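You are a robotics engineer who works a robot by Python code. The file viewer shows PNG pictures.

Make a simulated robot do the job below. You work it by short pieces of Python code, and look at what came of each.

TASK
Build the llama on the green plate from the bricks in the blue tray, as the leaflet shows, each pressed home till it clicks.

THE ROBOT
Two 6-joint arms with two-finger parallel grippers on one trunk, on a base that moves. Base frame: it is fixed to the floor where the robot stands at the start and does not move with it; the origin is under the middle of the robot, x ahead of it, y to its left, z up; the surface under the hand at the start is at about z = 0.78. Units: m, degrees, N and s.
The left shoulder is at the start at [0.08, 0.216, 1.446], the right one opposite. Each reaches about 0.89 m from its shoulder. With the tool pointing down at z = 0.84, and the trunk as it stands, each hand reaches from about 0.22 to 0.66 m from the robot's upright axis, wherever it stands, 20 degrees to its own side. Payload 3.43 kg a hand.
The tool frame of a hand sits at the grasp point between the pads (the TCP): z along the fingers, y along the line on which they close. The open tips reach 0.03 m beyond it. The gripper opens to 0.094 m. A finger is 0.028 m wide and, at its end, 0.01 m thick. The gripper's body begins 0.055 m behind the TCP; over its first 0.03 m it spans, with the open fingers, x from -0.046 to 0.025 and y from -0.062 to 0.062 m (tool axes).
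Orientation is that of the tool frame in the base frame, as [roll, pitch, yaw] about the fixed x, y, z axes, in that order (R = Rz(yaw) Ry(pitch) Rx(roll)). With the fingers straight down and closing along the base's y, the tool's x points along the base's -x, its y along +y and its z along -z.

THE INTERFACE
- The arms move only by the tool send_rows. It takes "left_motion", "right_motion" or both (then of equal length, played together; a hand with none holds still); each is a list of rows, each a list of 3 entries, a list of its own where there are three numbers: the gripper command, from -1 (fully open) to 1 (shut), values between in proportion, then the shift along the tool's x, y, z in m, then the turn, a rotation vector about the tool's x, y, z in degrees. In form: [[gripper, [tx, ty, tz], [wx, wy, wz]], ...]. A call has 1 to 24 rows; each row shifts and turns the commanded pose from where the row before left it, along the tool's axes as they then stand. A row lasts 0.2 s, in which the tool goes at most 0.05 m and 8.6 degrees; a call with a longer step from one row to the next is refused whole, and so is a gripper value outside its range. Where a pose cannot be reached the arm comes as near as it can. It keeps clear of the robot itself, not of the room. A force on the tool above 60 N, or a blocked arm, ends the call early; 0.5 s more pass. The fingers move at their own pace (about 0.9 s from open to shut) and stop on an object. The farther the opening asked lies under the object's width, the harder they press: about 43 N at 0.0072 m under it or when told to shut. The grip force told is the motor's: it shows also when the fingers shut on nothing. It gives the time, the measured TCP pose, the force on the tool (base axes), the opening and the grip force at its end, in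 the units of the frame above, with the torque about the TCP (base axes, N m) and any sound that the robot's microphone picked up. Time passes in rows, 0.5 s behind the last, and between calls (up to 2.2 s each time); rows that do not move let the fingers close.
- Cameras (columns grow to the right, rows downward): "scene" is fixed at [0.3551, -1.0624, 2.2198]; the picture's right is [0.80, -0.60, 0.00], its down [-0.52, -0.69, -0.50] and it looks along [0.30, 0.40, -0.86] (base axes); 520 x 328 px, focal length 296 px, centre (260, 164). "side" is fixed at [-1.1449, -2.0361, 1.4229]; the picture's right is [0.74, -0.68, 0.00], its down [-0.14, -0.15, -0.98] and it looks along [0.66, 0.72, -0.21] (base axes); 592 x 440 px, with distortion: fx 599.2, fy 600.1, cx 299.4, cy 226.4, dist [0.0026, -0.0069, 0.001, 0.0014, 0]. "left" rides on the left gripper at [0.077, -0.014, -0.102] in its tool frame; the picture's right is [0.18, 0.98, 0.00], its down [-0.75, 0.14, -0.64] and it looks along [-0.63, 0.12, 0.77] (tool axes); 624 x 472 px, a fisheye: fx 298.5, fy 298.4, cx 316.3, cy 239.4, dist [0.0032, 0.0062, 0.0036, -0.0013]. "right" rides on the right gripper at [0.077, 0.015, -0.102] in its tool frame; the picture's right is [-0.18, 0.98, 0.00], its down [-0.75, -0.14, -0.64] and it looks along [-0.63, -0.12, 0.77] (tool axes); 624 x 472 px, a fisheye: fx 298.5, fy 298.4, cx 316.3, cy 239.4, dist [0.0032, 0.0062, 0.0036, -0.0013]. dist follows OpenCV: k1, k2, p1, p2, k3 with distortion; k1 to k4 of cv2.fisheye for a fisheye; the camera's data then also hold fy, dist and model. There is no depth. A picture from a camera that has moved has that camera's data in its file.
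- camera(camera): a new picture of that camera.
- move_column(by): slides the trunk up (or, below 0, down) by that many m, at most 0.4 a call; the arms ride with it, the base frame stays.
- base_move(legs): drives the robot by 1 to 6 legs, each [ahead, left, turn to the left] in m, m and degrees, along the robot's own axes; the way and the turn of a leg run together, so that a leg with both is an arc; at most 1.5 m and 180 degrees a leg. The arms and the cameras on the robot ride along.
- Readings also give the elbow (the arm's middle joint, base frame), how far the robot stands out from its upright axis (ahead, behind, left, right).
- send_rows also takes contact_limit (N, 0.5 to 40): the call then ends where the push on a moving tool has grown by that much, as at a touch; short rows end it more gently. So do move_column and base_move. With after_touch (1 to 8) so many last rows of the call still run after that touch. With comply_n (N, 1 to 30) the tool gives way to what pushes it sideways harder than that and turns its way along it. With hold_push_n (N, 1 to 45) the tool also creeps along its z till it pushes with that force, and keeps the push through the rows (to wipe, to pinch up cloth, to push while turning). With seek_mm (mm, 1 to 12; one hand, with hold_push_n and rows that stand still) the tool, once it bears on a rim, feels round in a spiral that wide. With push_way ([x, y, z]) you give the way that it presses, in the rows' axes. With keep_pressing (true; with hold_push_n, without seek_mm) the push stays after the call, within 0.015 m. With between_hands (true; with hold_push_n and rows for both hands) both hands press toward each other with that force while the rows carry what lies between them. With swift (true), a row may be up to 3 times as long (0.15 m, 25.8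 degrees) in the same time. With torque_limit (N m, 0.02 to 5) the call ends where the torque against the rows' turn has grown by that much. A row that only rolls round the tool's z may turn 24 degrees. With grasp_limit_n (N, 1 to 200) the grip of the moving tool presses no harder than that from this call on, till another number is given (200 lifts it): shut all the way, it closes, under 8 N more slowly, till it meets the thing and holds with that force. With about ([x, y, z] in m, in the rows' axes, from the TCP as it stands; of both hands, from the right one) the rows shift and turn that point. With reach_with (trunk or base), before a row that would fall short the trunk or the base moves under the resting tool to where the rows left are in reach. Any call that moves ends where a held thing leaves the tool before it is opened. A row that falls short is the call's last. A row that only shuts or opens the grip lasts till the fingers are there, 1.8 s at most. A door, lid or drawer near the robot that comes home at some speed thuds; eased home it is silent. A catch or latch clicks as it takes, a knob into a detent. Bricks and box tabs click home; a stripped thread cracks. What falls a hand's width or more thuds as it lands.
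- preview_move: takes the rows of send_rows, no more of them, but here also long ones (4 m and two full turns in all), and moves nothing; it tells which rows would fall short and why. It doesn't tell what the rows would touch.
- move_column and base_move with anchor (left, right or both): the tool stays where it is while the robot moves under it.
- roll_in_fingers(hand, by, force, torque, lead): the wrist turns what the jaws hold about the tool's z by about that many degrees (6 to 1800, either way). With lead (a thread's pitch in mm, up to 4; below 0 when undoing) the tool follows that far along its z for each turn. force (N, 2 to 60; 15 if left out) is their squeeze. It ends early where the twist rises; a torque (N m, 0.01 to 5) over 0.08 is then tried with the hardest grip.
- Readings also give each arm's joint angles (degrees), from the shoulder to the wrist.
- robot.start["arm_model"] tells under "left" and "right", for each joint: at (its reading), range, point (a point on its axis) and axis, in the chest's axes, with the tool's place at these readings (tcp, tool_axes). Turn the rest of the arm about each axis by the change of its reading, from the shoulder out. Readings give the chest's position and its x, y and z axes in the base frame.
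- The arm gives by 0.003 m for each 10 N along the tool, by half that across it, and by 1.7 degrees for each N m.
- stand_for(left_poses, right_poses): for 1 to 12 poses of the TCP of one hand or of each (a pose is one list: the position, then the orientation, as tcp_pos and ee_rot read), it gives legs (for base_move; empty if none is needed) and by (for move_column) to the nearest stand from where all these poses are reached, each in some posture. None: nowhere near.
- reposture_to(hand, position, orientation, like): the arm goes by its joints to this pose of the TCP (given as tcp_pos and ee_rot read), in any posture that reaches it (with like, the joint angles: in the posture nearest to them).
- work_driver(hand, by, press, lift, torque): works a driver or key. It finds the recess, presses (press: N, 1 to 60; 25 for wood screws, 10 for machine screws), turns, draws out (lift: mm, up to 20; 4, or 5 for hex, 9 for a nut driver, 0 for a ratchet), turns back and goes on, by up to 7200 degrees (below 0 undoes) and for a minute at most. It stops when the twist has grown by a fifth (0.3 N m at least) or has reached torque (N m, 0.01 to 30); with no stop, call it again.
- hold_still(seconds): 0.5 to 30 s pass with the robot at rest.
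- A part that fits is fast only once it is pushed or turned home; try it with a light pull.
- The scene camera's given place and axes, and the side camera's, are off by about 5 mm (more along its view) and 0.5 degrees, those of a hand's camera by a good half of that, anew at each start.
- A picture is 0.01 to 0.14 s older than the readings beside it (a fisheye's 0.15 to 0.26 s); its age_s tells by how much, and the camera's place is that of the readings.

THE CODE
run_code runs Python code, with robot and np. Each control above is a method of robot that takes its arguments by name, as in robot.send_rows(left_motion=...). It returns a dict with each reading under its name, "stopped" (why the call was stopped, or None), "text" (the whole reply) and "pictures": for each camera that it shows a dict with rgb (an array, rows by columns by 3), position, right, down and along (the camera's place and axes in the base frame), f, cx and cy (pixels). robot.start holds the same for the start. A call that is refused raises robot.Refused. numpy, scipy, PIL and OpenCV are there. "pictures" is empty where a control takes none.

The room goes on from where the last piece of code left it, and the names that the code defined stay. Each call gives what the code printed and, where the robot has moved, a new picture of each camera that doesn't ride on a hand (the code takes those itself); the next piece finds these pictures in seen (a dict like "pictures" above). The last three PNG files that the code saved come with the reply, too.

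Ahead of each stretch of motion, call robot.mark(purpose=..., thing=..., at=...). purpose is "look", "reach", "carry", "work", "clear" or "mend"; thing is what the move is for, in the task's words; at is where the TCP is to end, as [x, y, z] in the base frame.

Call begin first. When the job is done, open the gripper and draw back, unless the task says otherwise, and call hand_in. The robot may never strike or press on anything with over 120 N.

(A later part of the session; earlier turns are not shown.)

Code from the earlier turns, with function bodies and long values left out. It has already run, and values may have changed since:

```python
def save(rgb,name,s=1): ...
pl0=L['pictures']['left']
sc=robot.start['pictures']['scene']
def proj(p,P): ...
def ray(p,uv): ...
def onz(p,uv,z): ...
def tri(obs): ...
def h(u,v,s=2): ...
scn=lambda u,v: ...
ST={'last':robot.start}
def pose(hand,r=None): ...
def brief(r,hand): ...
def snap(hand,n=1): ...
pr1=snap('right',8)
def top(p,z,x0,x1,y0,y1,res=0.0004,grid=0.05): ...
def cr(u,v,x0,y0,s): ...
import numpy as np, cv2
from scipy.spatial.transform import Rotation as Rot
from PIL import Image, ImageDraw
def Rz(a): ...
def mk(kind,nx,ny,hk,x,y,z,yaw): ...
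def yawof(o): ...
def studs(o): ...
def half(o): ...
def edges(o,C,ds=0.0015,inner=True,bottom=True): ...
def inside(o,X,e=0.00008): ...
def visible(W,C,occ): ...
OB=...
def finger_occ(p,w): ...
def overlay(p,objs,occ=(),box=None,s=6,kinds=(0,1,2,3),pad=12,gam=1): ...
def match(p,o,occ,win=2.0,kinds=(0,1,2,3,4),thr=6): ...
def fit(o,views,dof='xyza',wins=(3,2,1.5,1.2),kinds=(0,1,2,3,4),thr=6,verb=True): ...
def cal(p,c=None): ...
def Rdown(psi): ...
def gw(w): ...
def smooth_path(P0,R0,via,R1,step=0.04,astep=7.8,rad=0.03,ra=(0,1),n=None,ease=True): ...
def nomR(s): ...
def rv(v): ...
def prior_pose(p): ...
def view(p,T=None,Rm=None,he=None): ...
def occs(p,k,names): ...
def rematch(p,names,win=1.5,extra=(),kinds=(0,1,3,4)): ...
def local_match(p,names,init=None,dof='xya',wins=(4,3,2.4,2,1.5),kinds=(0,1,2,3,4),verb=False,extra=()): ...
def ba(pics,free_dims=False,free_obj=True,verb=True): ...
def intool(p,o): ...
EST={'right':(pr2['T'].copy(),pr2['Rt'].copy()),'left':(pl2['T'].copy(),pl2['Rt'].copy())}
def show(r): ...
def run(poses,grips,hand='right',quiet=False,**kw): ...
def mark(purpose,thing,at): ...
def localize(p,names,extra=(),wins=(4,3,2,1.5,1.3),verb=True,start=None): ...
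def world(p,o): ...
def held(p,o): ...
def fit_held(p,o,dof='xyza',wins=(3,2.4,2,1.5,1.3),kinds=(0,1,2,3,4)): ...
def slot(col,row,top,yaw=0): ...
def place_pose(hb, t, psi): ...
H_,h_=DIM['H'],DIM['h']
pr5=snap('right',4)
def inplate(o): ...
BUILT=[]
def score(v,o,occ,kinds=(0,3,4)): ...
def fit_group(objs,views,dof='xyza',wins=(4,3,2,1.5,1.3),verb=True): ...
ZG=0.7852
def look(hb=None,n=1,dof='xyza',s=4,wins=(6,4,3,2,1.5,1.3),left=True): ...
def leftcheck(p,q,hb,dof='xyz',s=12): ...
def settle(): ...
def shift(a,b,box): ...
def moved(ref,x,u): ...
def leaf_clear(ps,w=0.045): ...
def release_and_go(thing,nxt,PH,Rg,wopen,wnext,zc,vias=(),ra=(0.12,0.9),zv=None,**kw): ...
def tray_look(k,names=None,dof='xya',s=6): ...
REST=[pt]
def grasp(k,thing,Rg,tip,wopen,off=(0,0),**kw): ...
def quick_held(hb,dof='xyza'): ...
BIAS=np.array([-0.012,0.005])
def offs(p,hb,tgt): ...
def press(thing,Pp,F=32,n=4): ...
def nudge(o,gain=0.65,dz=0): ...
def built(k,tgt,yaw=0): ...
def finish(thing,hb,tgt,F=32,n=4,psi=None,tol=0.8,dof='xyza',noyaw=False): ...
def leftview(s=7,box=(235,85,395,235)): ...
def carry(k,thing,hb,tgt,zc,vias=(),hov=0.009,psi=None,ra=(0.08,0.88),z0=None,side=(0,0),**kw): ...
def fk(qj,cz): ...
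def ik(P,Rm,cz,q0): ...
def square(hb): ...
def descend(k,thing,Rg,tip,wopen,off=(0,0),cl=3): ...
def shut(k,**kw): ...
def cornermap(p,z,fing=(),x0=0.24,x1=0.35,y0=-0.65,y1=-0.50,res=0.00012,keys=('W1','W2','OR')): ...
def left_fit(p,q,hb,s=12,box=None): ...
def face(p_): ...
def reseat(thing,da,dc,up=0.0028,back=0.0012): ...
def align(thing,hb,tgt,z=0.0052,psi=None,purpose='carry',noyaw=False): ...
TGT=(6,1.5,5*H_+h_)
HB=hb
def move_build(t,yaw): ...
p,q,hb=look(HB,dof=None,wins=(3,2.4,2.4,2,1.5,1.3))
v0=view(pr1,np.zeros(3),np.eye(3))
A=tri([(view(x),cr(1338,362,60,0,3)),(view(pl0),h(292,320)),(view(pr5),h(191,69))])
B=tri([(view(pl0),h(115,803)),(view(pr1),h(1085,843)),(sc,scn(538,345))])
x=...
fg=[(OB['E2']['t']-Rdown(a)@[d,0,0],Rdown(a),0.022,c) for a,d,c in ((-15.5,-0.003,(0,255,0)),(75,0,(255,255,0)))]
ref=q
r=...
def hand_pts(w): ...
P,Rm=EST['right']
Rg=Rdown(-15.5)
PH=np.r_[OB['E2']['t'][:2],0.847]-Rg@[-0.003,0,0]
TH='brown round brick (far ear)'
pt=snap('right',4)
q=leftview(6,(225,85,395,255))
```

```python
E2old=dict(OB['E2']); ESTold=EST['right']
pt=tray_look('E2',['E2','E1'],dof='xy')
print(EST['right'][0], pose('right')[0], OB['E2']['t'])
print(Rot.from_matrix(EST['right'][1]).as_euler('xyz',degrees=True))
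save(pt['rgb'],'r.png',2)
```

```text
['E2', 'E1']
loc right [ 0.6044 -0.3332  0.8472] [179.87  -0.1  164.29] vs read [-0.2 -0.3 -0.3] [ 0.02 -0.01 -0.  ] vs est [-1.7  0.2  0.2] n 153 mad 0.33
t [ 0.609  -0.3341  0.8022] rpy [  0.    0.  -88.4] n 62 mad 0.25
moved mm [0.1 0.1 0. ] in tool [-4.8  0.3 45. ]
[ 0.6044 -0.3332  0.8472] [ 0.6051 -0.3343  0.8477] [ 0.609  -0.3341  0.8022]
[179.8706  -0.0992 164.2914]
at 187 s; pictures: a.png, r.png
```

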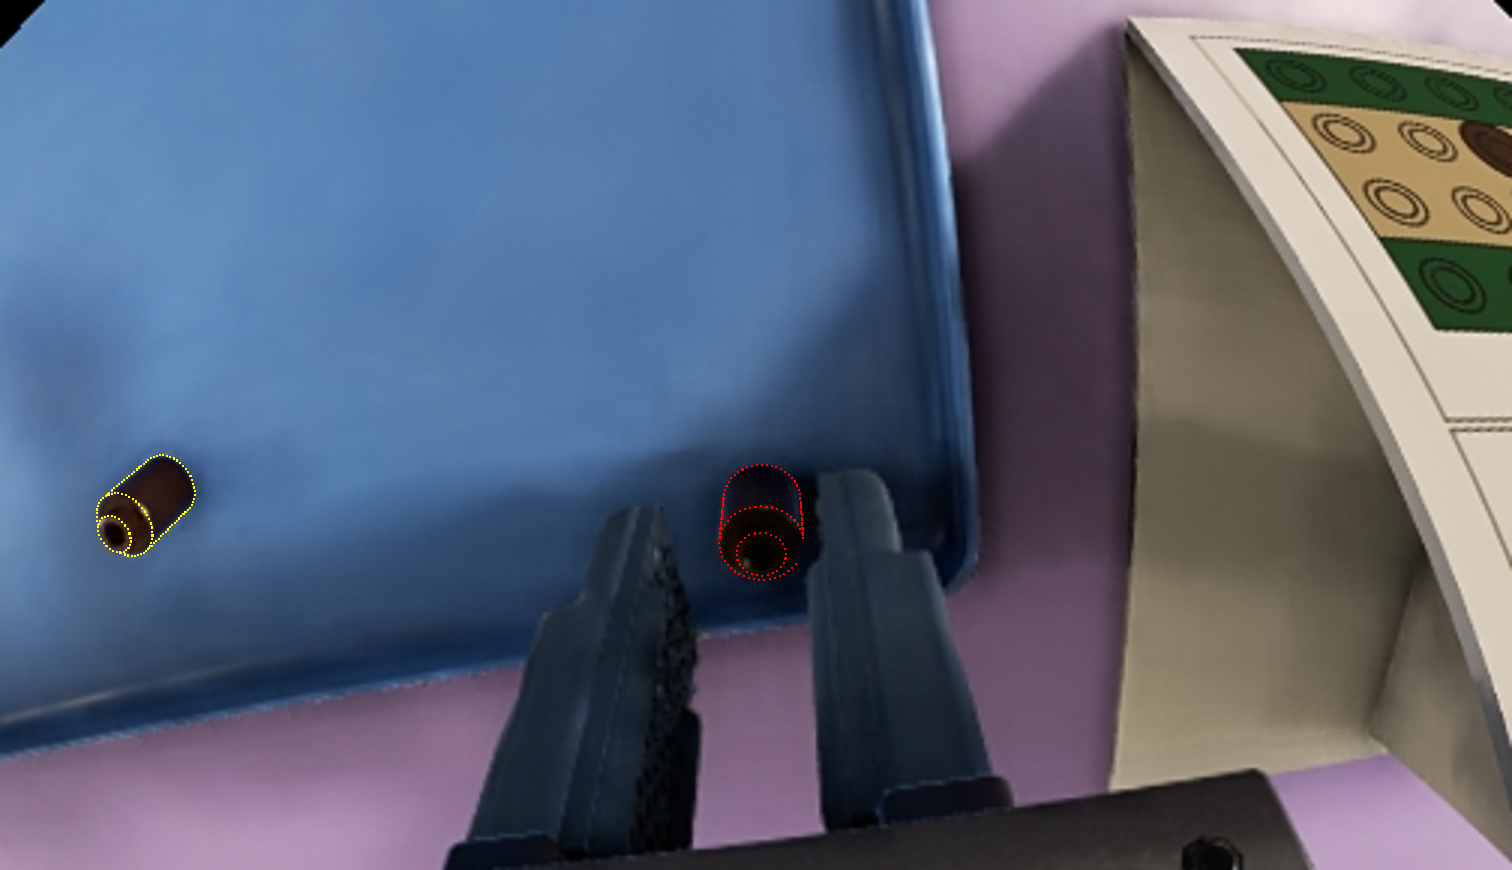

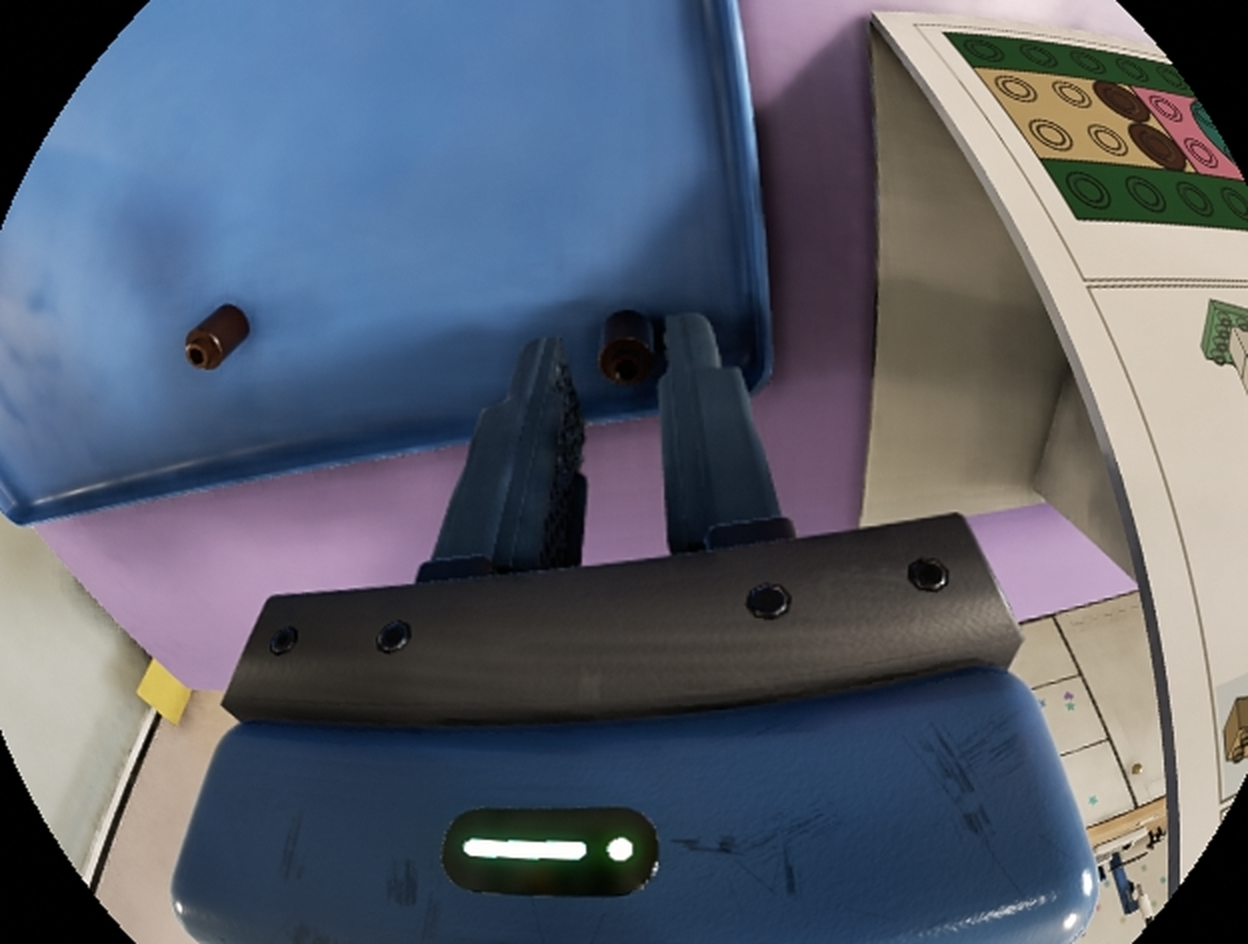

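```python
Rg=Rdown(-15.5)
r=descend('E2',TH,Rg,0.0072,0.0244,off=(-0.003,0))
print(r['stopped'])
```

```text
t: 188.1 | tcp_pos: [0.6062, -0.3341, 0.8212] | ee_rot: [179.9, -0.1, 164.3] | wrist_force: [0.7, 0.3, -0.2] | wrist_torque: [-0.01, 0.0, -0.02] | width: 0.0244 | grasp_force: 0.0 | joint angles: [12.6, 37.6, 0.0, 34.2, 0.0, -71.9, 3.1] | stopped: None
None
at 188 s; pictures: scene, side
```

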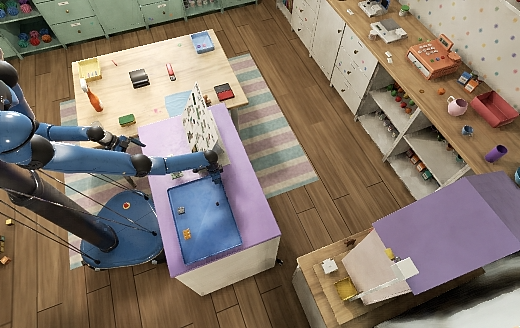

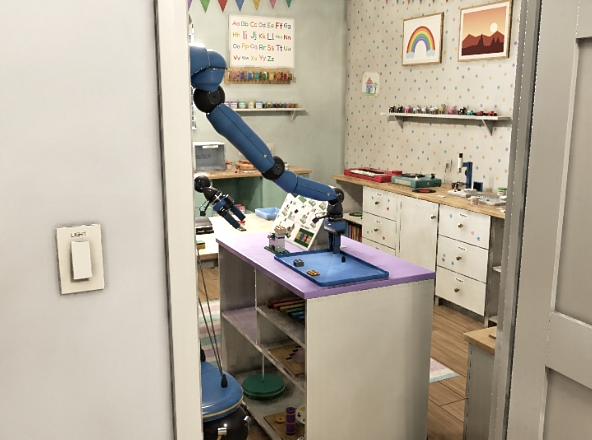

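```python
hb=square(shut('E2')); print(hb['t']*1e3)
p=snap('right',2); p['w']=ST['last']['right_width']; view(p)
h0=dict(hb,t=np.r_[hb['t'][0],0,hb['t'][2]])
h1=fit_held(p,h0,'xy',wins=(4,3,2,1.5,1.3)); h2=fit_held(p,h0,'xyz',wins=(4,3,2,1.5,1.3))
v=view(p); u=proj(v,world(p,h1)['t']).astype(int); box=(u[0]-45,u[1]-45,u[0]+45,u[1]+35)
a=overlay(v,[world(p,h1)],finger_occ(v,p['w']),box=box,s=8,gam=0.55); x0,y0,x1,y1=box
b=np.array(Image.fromarray((255*(p['rgb'][y0:y1,x0:x1]/255.)**0.55).astype(np.uint8)).resize(a.shape[1::-1],Image.BICUBIC))
save(np.hstack([a,b]),'a.png')
```

```text
t: 188.8 | tcp_pos: [0.6065, -0.3342, 0.8208] | ee_rot: [-179.9, 0.2, 164.6] | wrist_force: [1.1, 0.8, -1.1] | mean force: [0.01, -0.33, 0.12] | wrist_torque: [0.02, 0.03, -0.01] | width: 0.0144 | grasp_force: 43.5 | joint angles: [12.6, 37.3, 0.0, 34.5, -0.1, -71.7, 2.9] | stopped: None
[-3.     -0.     18.0791]
held mm [-1.87 -0.15 18.08] rot [  0.   0. -90.]
held mm [3.66 1.64 9.53] rot [  0.   0. -90.]
at 189 s; pictures: scene, side, a.png
```

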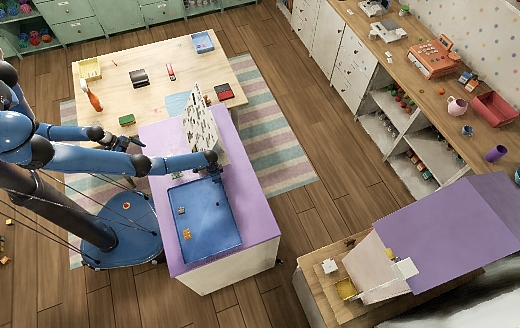

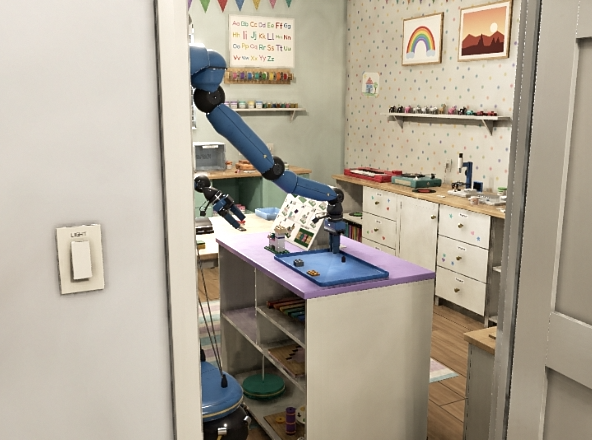

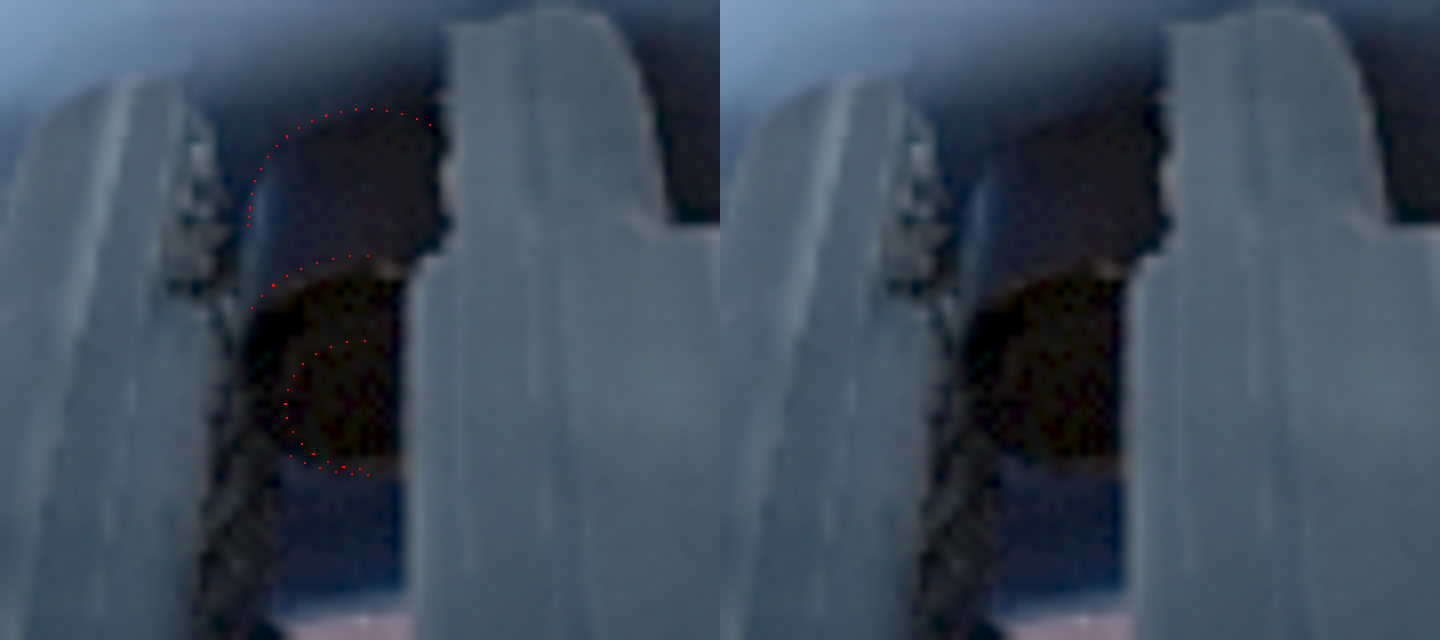

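```python
hb=dict(hb,t=np.array([-0.0023,0,0.0181]),R=np.diag([-1.,1,-1]))
TGT=(5,2,6*H_+h_)
carry('E2',TH,hb,TGT,0.955,vias=[np.array([0.535,-0.335,0.90]),np.array([0.475,-0.275,0.945])],hov=0.011,psi=-15.5,z0=0.862)
```

```text
rows 11 leaflet clearance 0.025
t: 192.0 | tcp_pos: [0.4681, -0.1508, 0.9357] | ee_rot: [-179.9, -0.2, 165.1] | wrist_force: [-0.1, -0.1, -0.3] | mean force: [-0.26, 0.03, 0.02] | wrist_torque: [-0.01, 0.03, 0.01] | width: 0.0144 | grasp_force: 43.0 | joint angles: [-9.5, 7.2, 0.0, 102.2, -0.1, -109.6, 24.4] | stopped: None
at 192 s; pictures: scene, side
```

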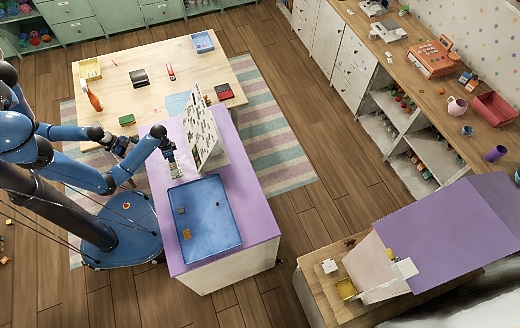

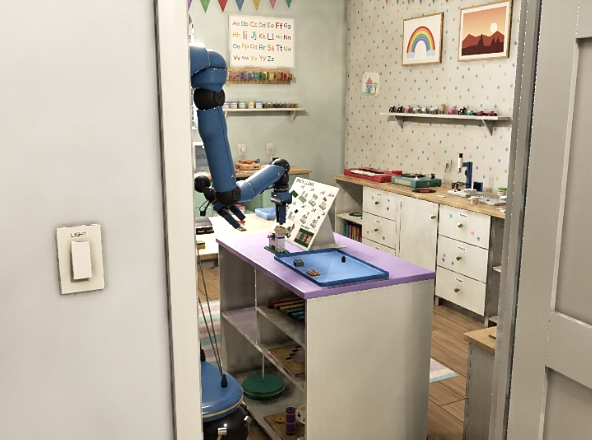

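```python
BIAS[0]=0; BIAS[1]=0
OBsave={k:dict(OB[k]) for k in OB}; ESTs=EST['right']
p,q,h2=look(hb,n=2,dof='xy'); print(offs(p,h2,TGT), OB['G']['t'], yawof(OB['G']))
def zoom(p,hb,s=7,name='r.png',bx=(-70,-70,55,40),gam=0.6):
    v=view(p); w_=world(p,hb); u=proj(v,w_['t']).astype(int); box=(u[0]+bx[0],u[1]+bx[1],u[0]+bx[2],u[1]+bx[3]); x0,y0,x1,y1=box
    a=overlay(v,[OB[k] for k in ['G']+BUILT]+[w_],finger_occ(v,p['w']),box=box,s=s,gam=gam)
    b=np.array(Image.fromarray((255*(p['rgb'][y0:y1,x0:x1]/255.)**gam).astype(np.uint8)).resize(a.shape[1::-1],Image.BICUBIC))
    save(np.hstack([a,b]),name)
zoom(p,h2)
left_fit(p,q,h2,10)
```

```text
held mm [-2.39 -0.19 18.1 ] rot [0. 0. 0.]
group [ 0.4641 -0.1242  0.7872] [   0.      0.   -104.94] n 1638 mad 0.3
vs est [ 0.8 -0.2 -2.2]
in plate: col 5.044 row 2.251 bottom 111.21 mm [-0.07  0.1  89.92]
[ 0.7027  4.0232  8.8071 -0.08  ] [ 0.4641 -0.1242  0.7852] -104.94052728357579
at 192 s; pictures: a.png, r.png, b.png
```

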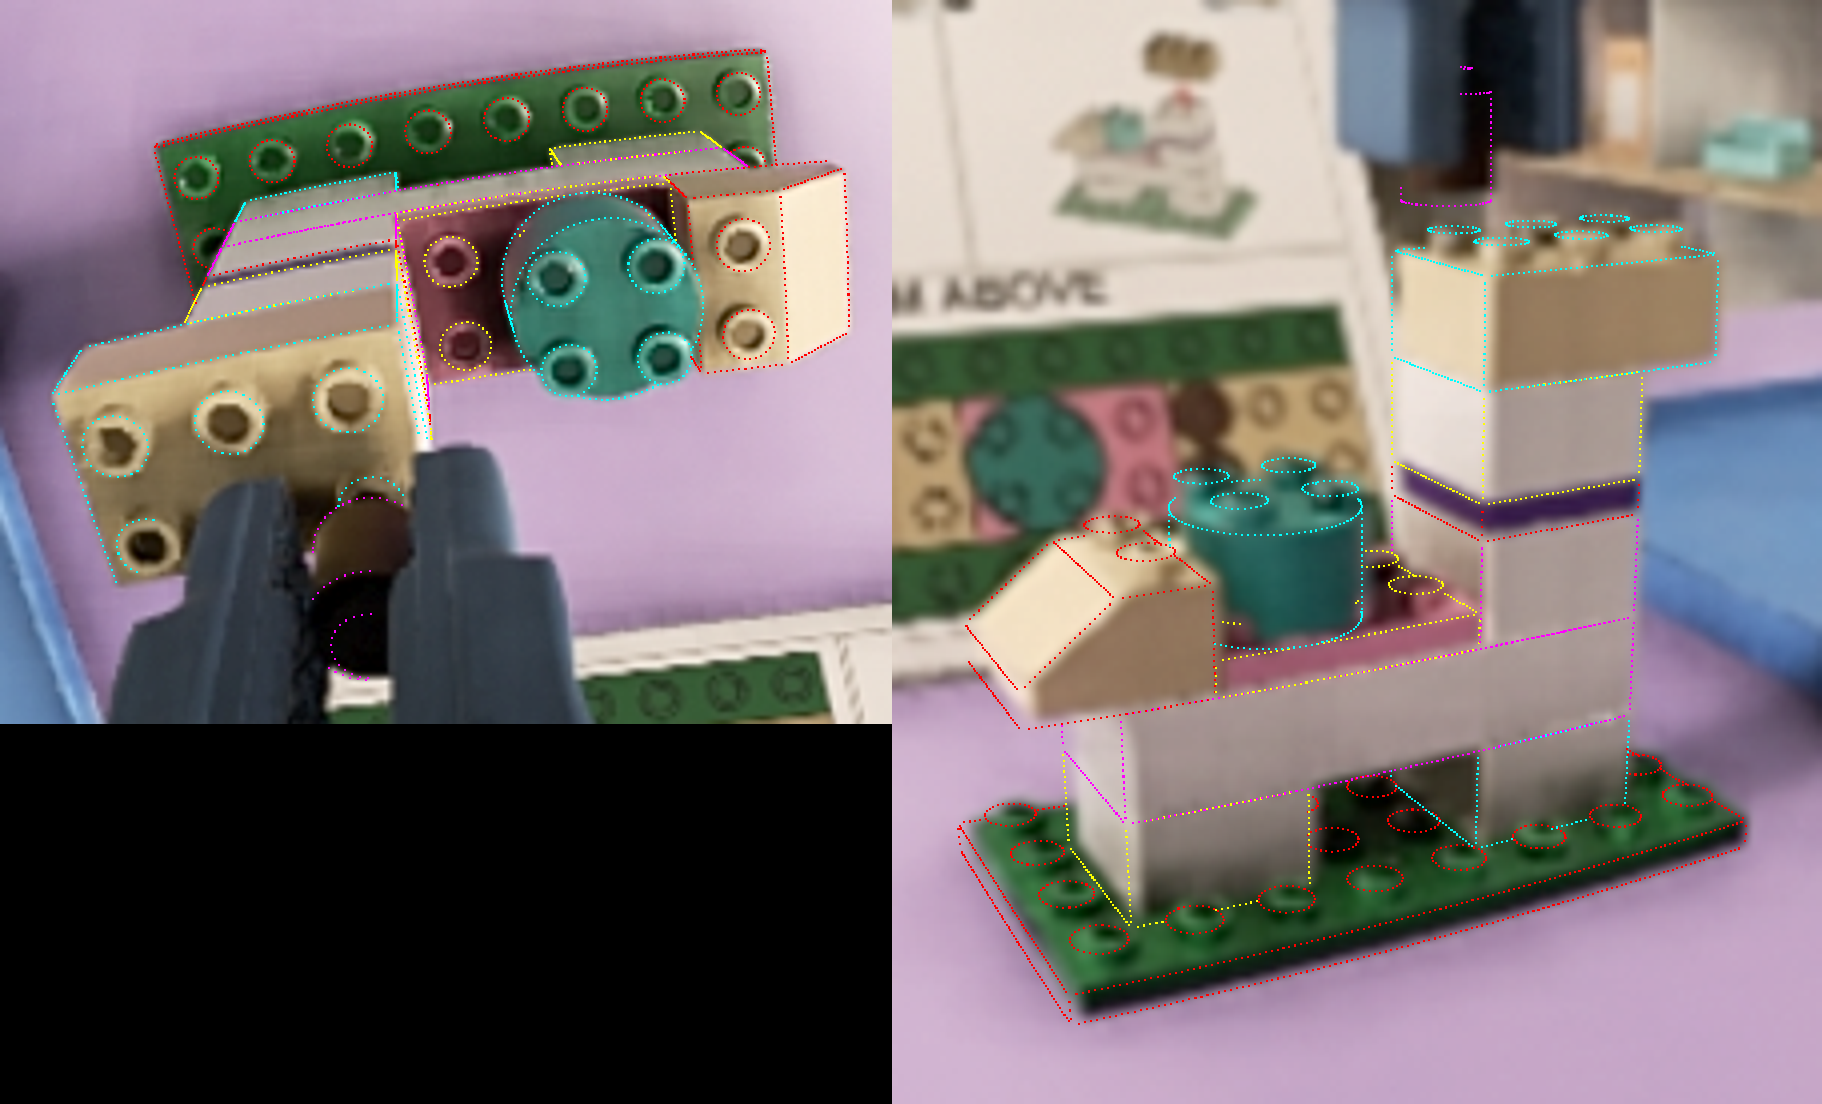

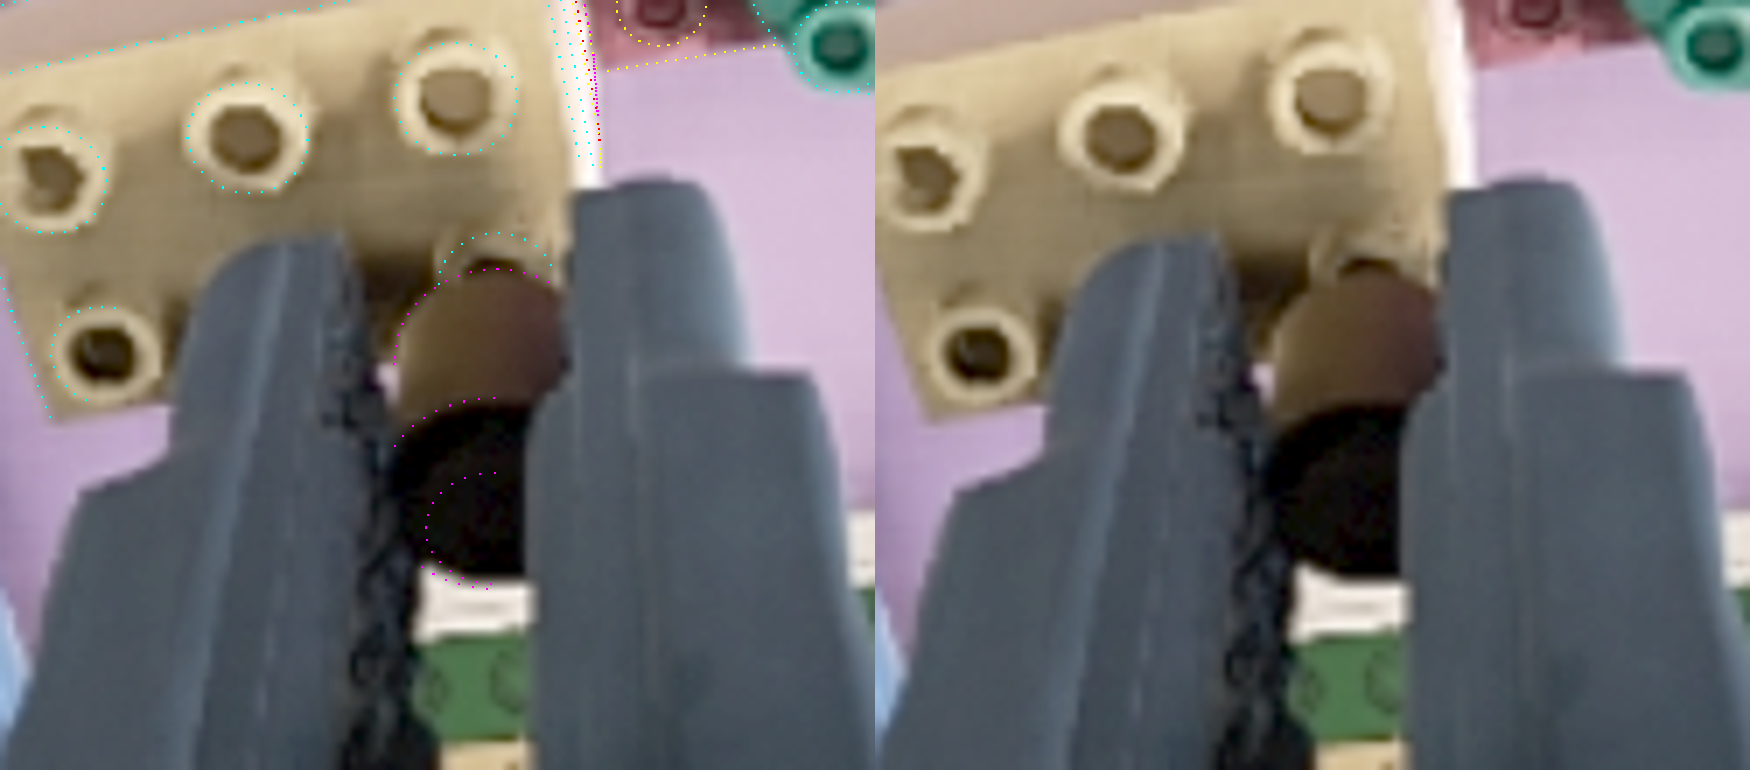

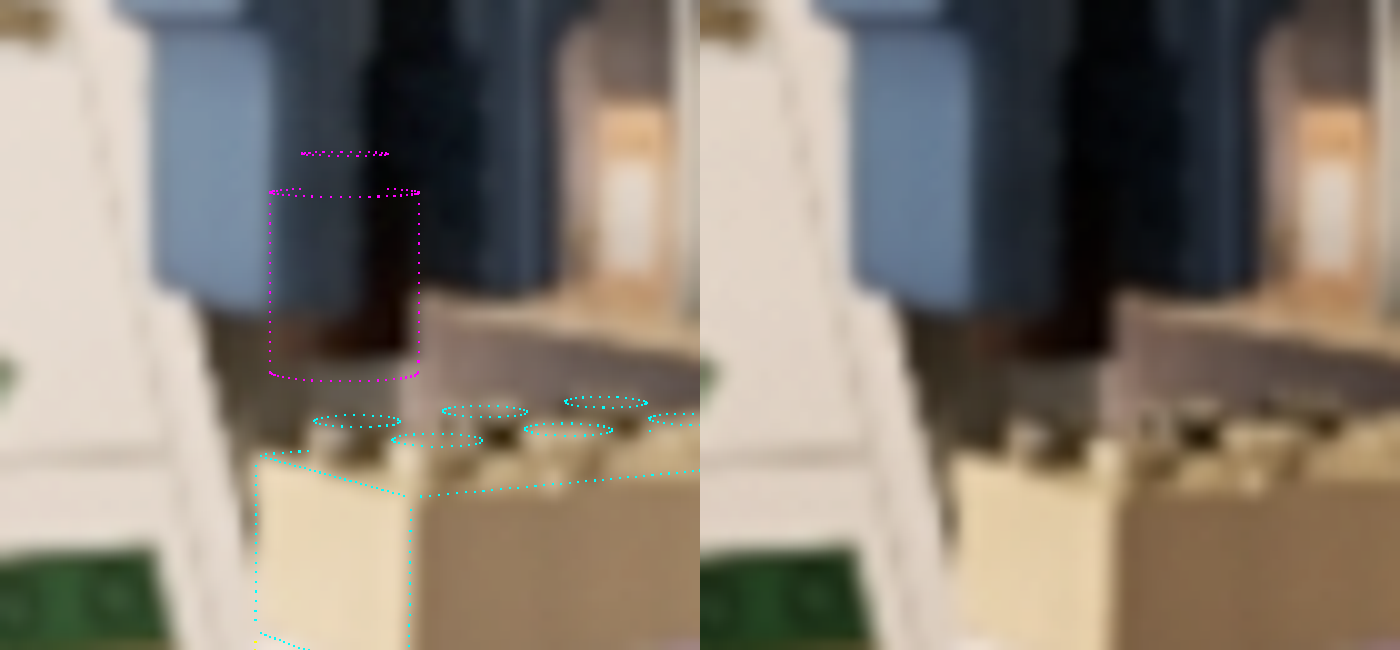

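```python
hb=dict(hb,t=np.array([-0.00239,-0.0001,0.0181]))
BIAS[0]=0.013; BIAS[1]=0.06
Pp=align(TH,hb,TGT,0.0040,noyaw=True)
p,q,h2=look(hb,n=3,dof='xy',wins=(3,2,1.5,1.3)); o=offs(p,h2,TGT); print(o, pose('right')[0])
zoom(p,h2); left_fit(p,q,h2,12)
```

```text
F [-0.17, -0.01, -0.2]
held mm [-2.57 -0.29 18.1 ] rot [0. 0. 0.]
group [ 0.4643 -0.1245  0.7859] [   0.      0.   -104.91] n 1599 mad 0.29
vs est [0.8 0.2 0.4]
in plate: col 4.991 row 2.098 bottom 106.80 mm [-0.09  0.11 89.93]
[-0.3593  0.6089  4.4017 -0.07  ] [ 0.4656 -0.148   0.9316]
at 193 s; pictures: scene, side, a.png, r.png, b.png
```

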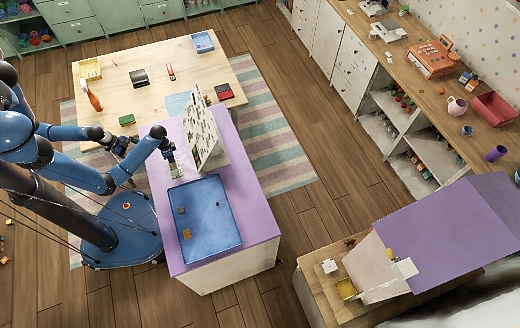

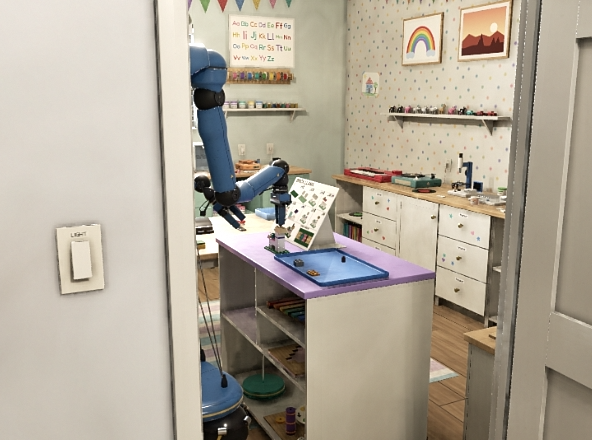

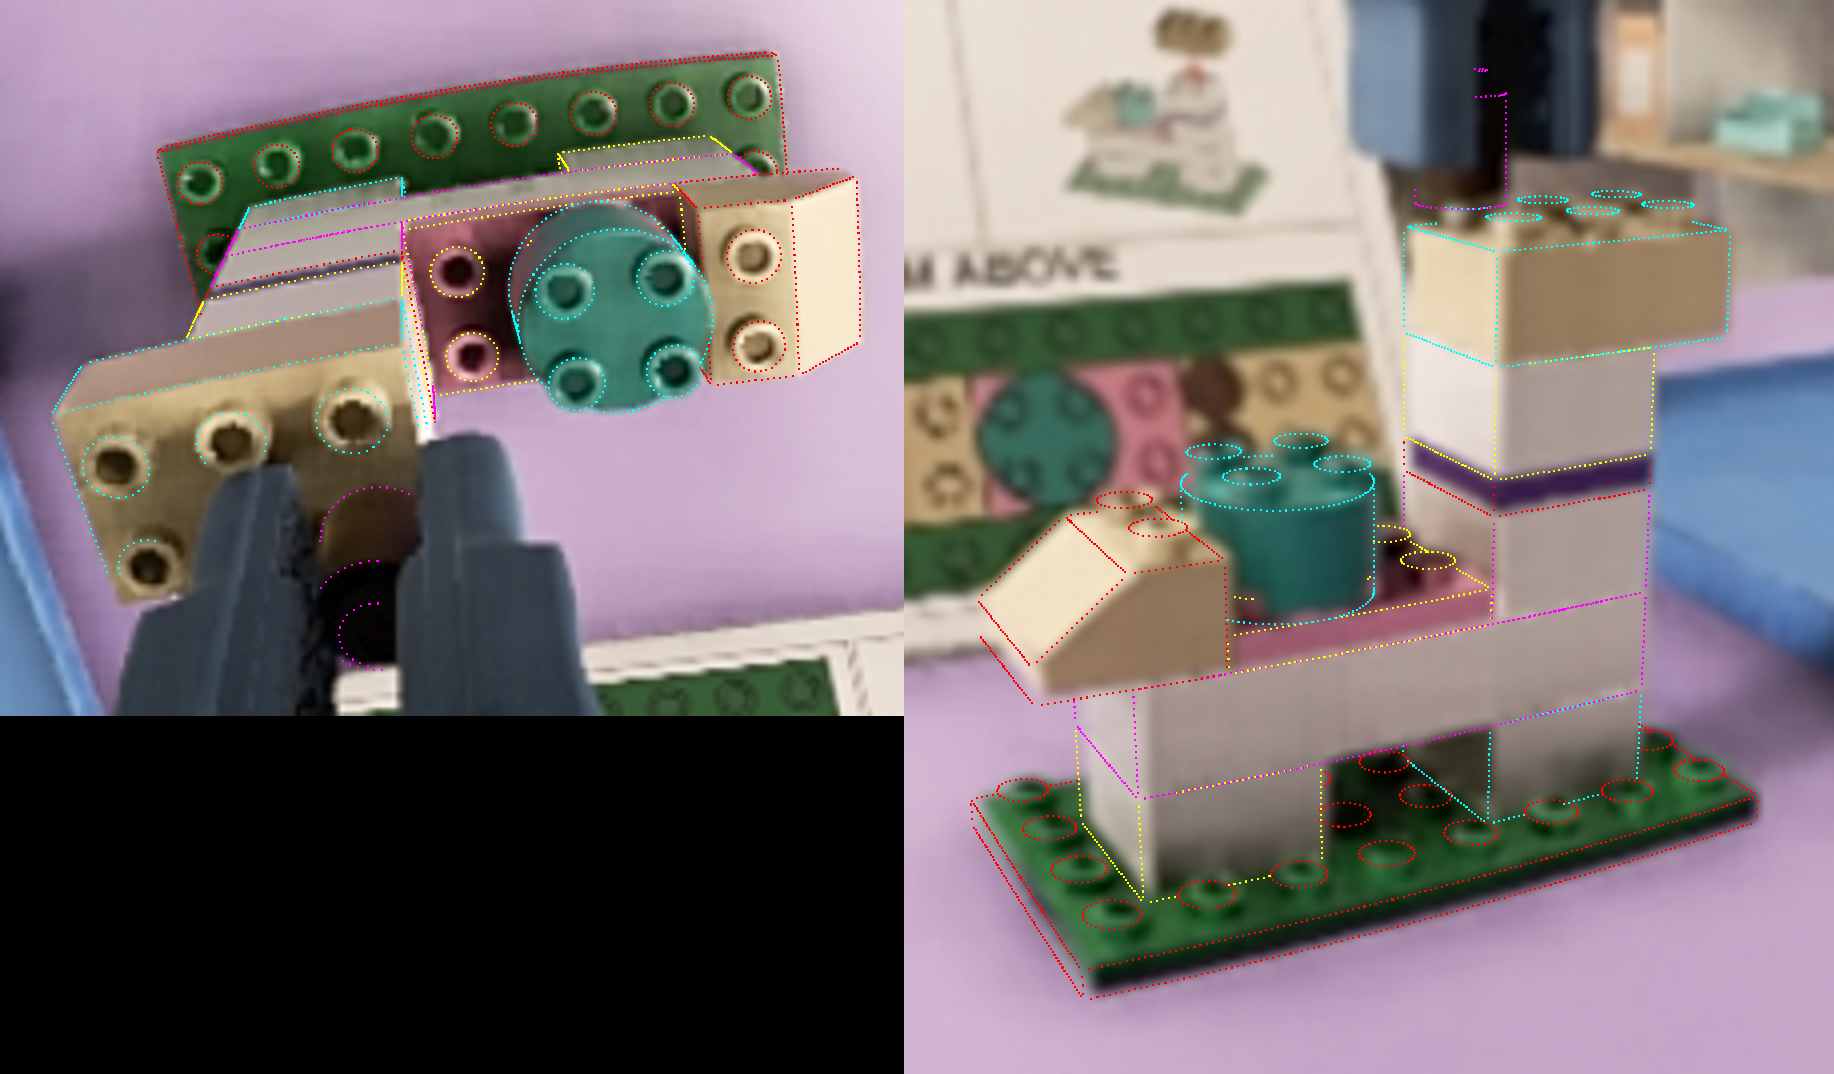

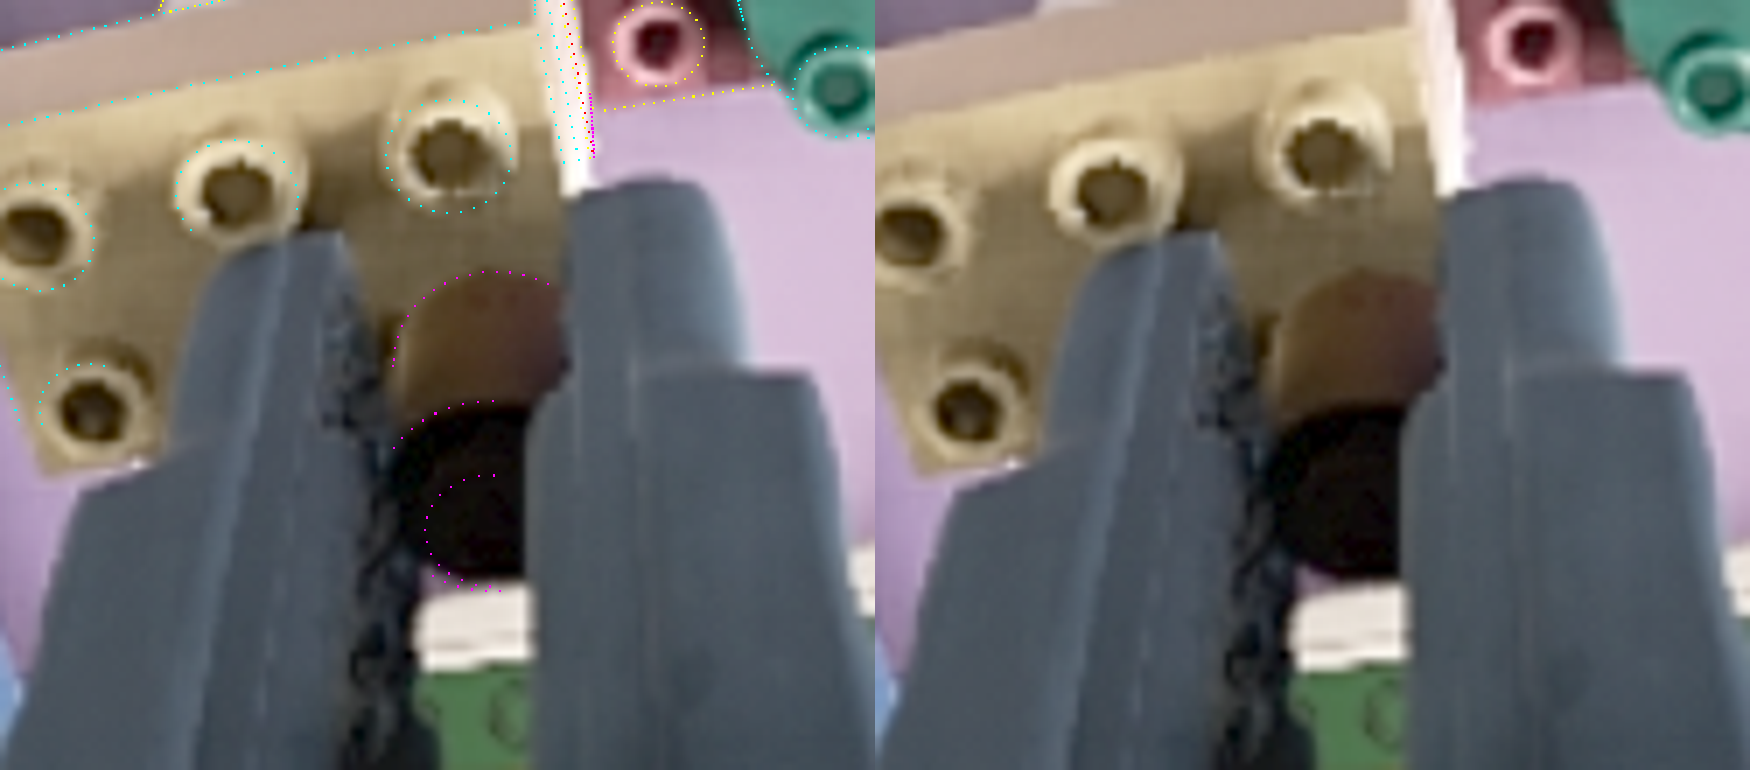

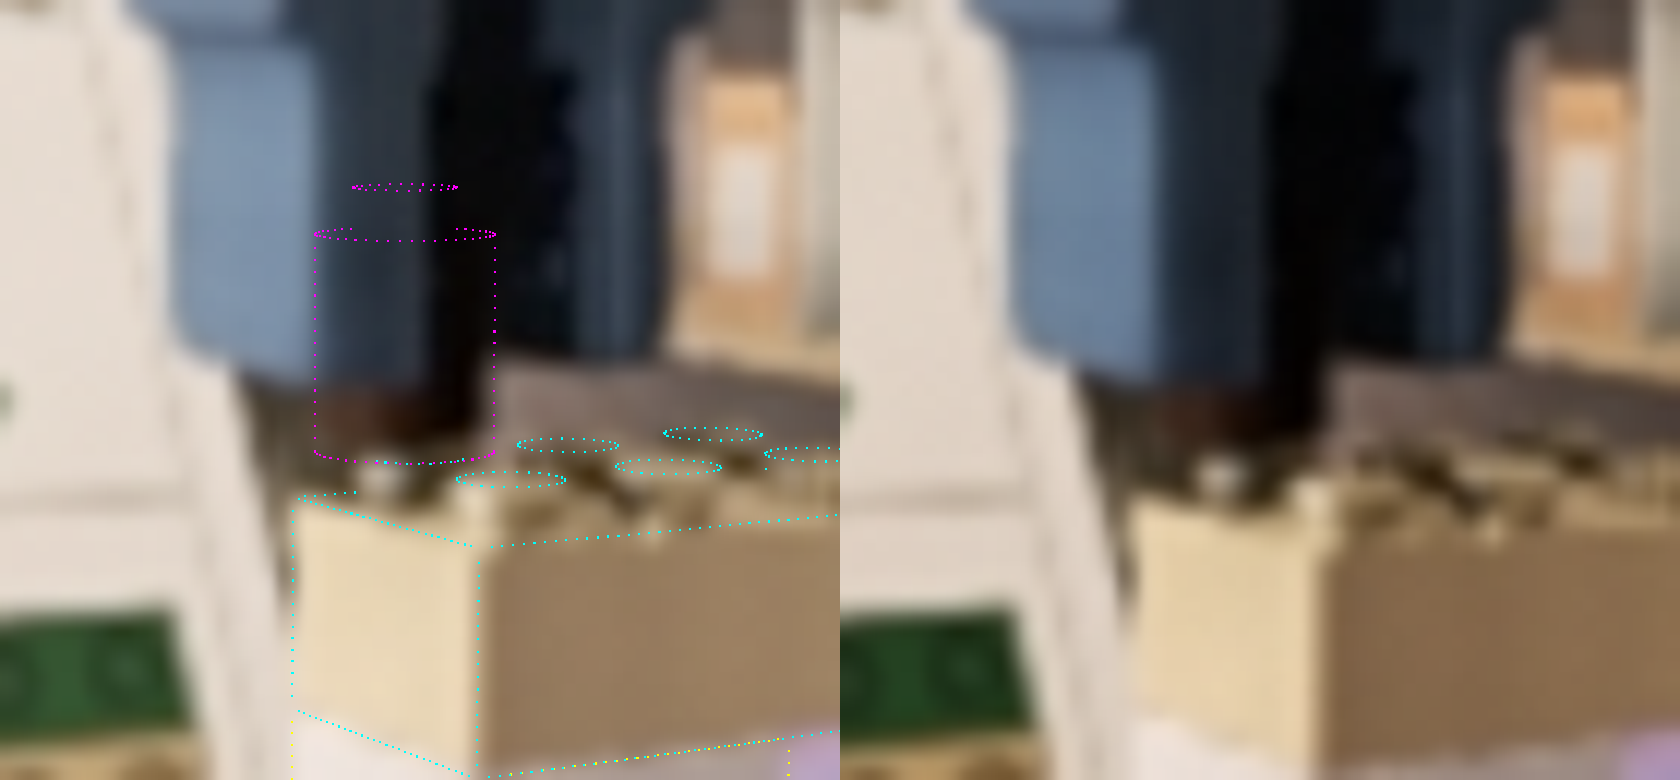

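```python
mark('work',TH,Pp); nudge(np.array([-0.6,0.55]),gain=0.85,dz=-0.6)
p,q,h2=look(hb,n=1,dof='',wins=(3,2,1.5,1.3)); o=offs(p,hb,TGT); print(o, pose('right')[0])
if np.hypot(*o[:2])<0.55:
    print('click',press(TH,Pp,20,4))
    p,q,h2=look(hb,n=2,dof='xy'); o=offs(p,h2,TGT); print(o, pose('right')[0])
zoom(p,h2); left_fit(p,q,h2,12)
```

```text
group [ 0.464  -0.1254  0.7858] [   0.      0.   -104.88] n 1581 mad 0.29
vs est [ 0.3 -0.5  0.3]
in plate: col 4.977 row 2.088 bottom 106.55 mm [-0.12  0.12 89.95]
[-0.5698  0.4433  4.1471 -0.05  ] [ 0.4642 -0.1509  0.931 ]
at 194 s; pictures: scene, side, a.png, r.png, b.png
```

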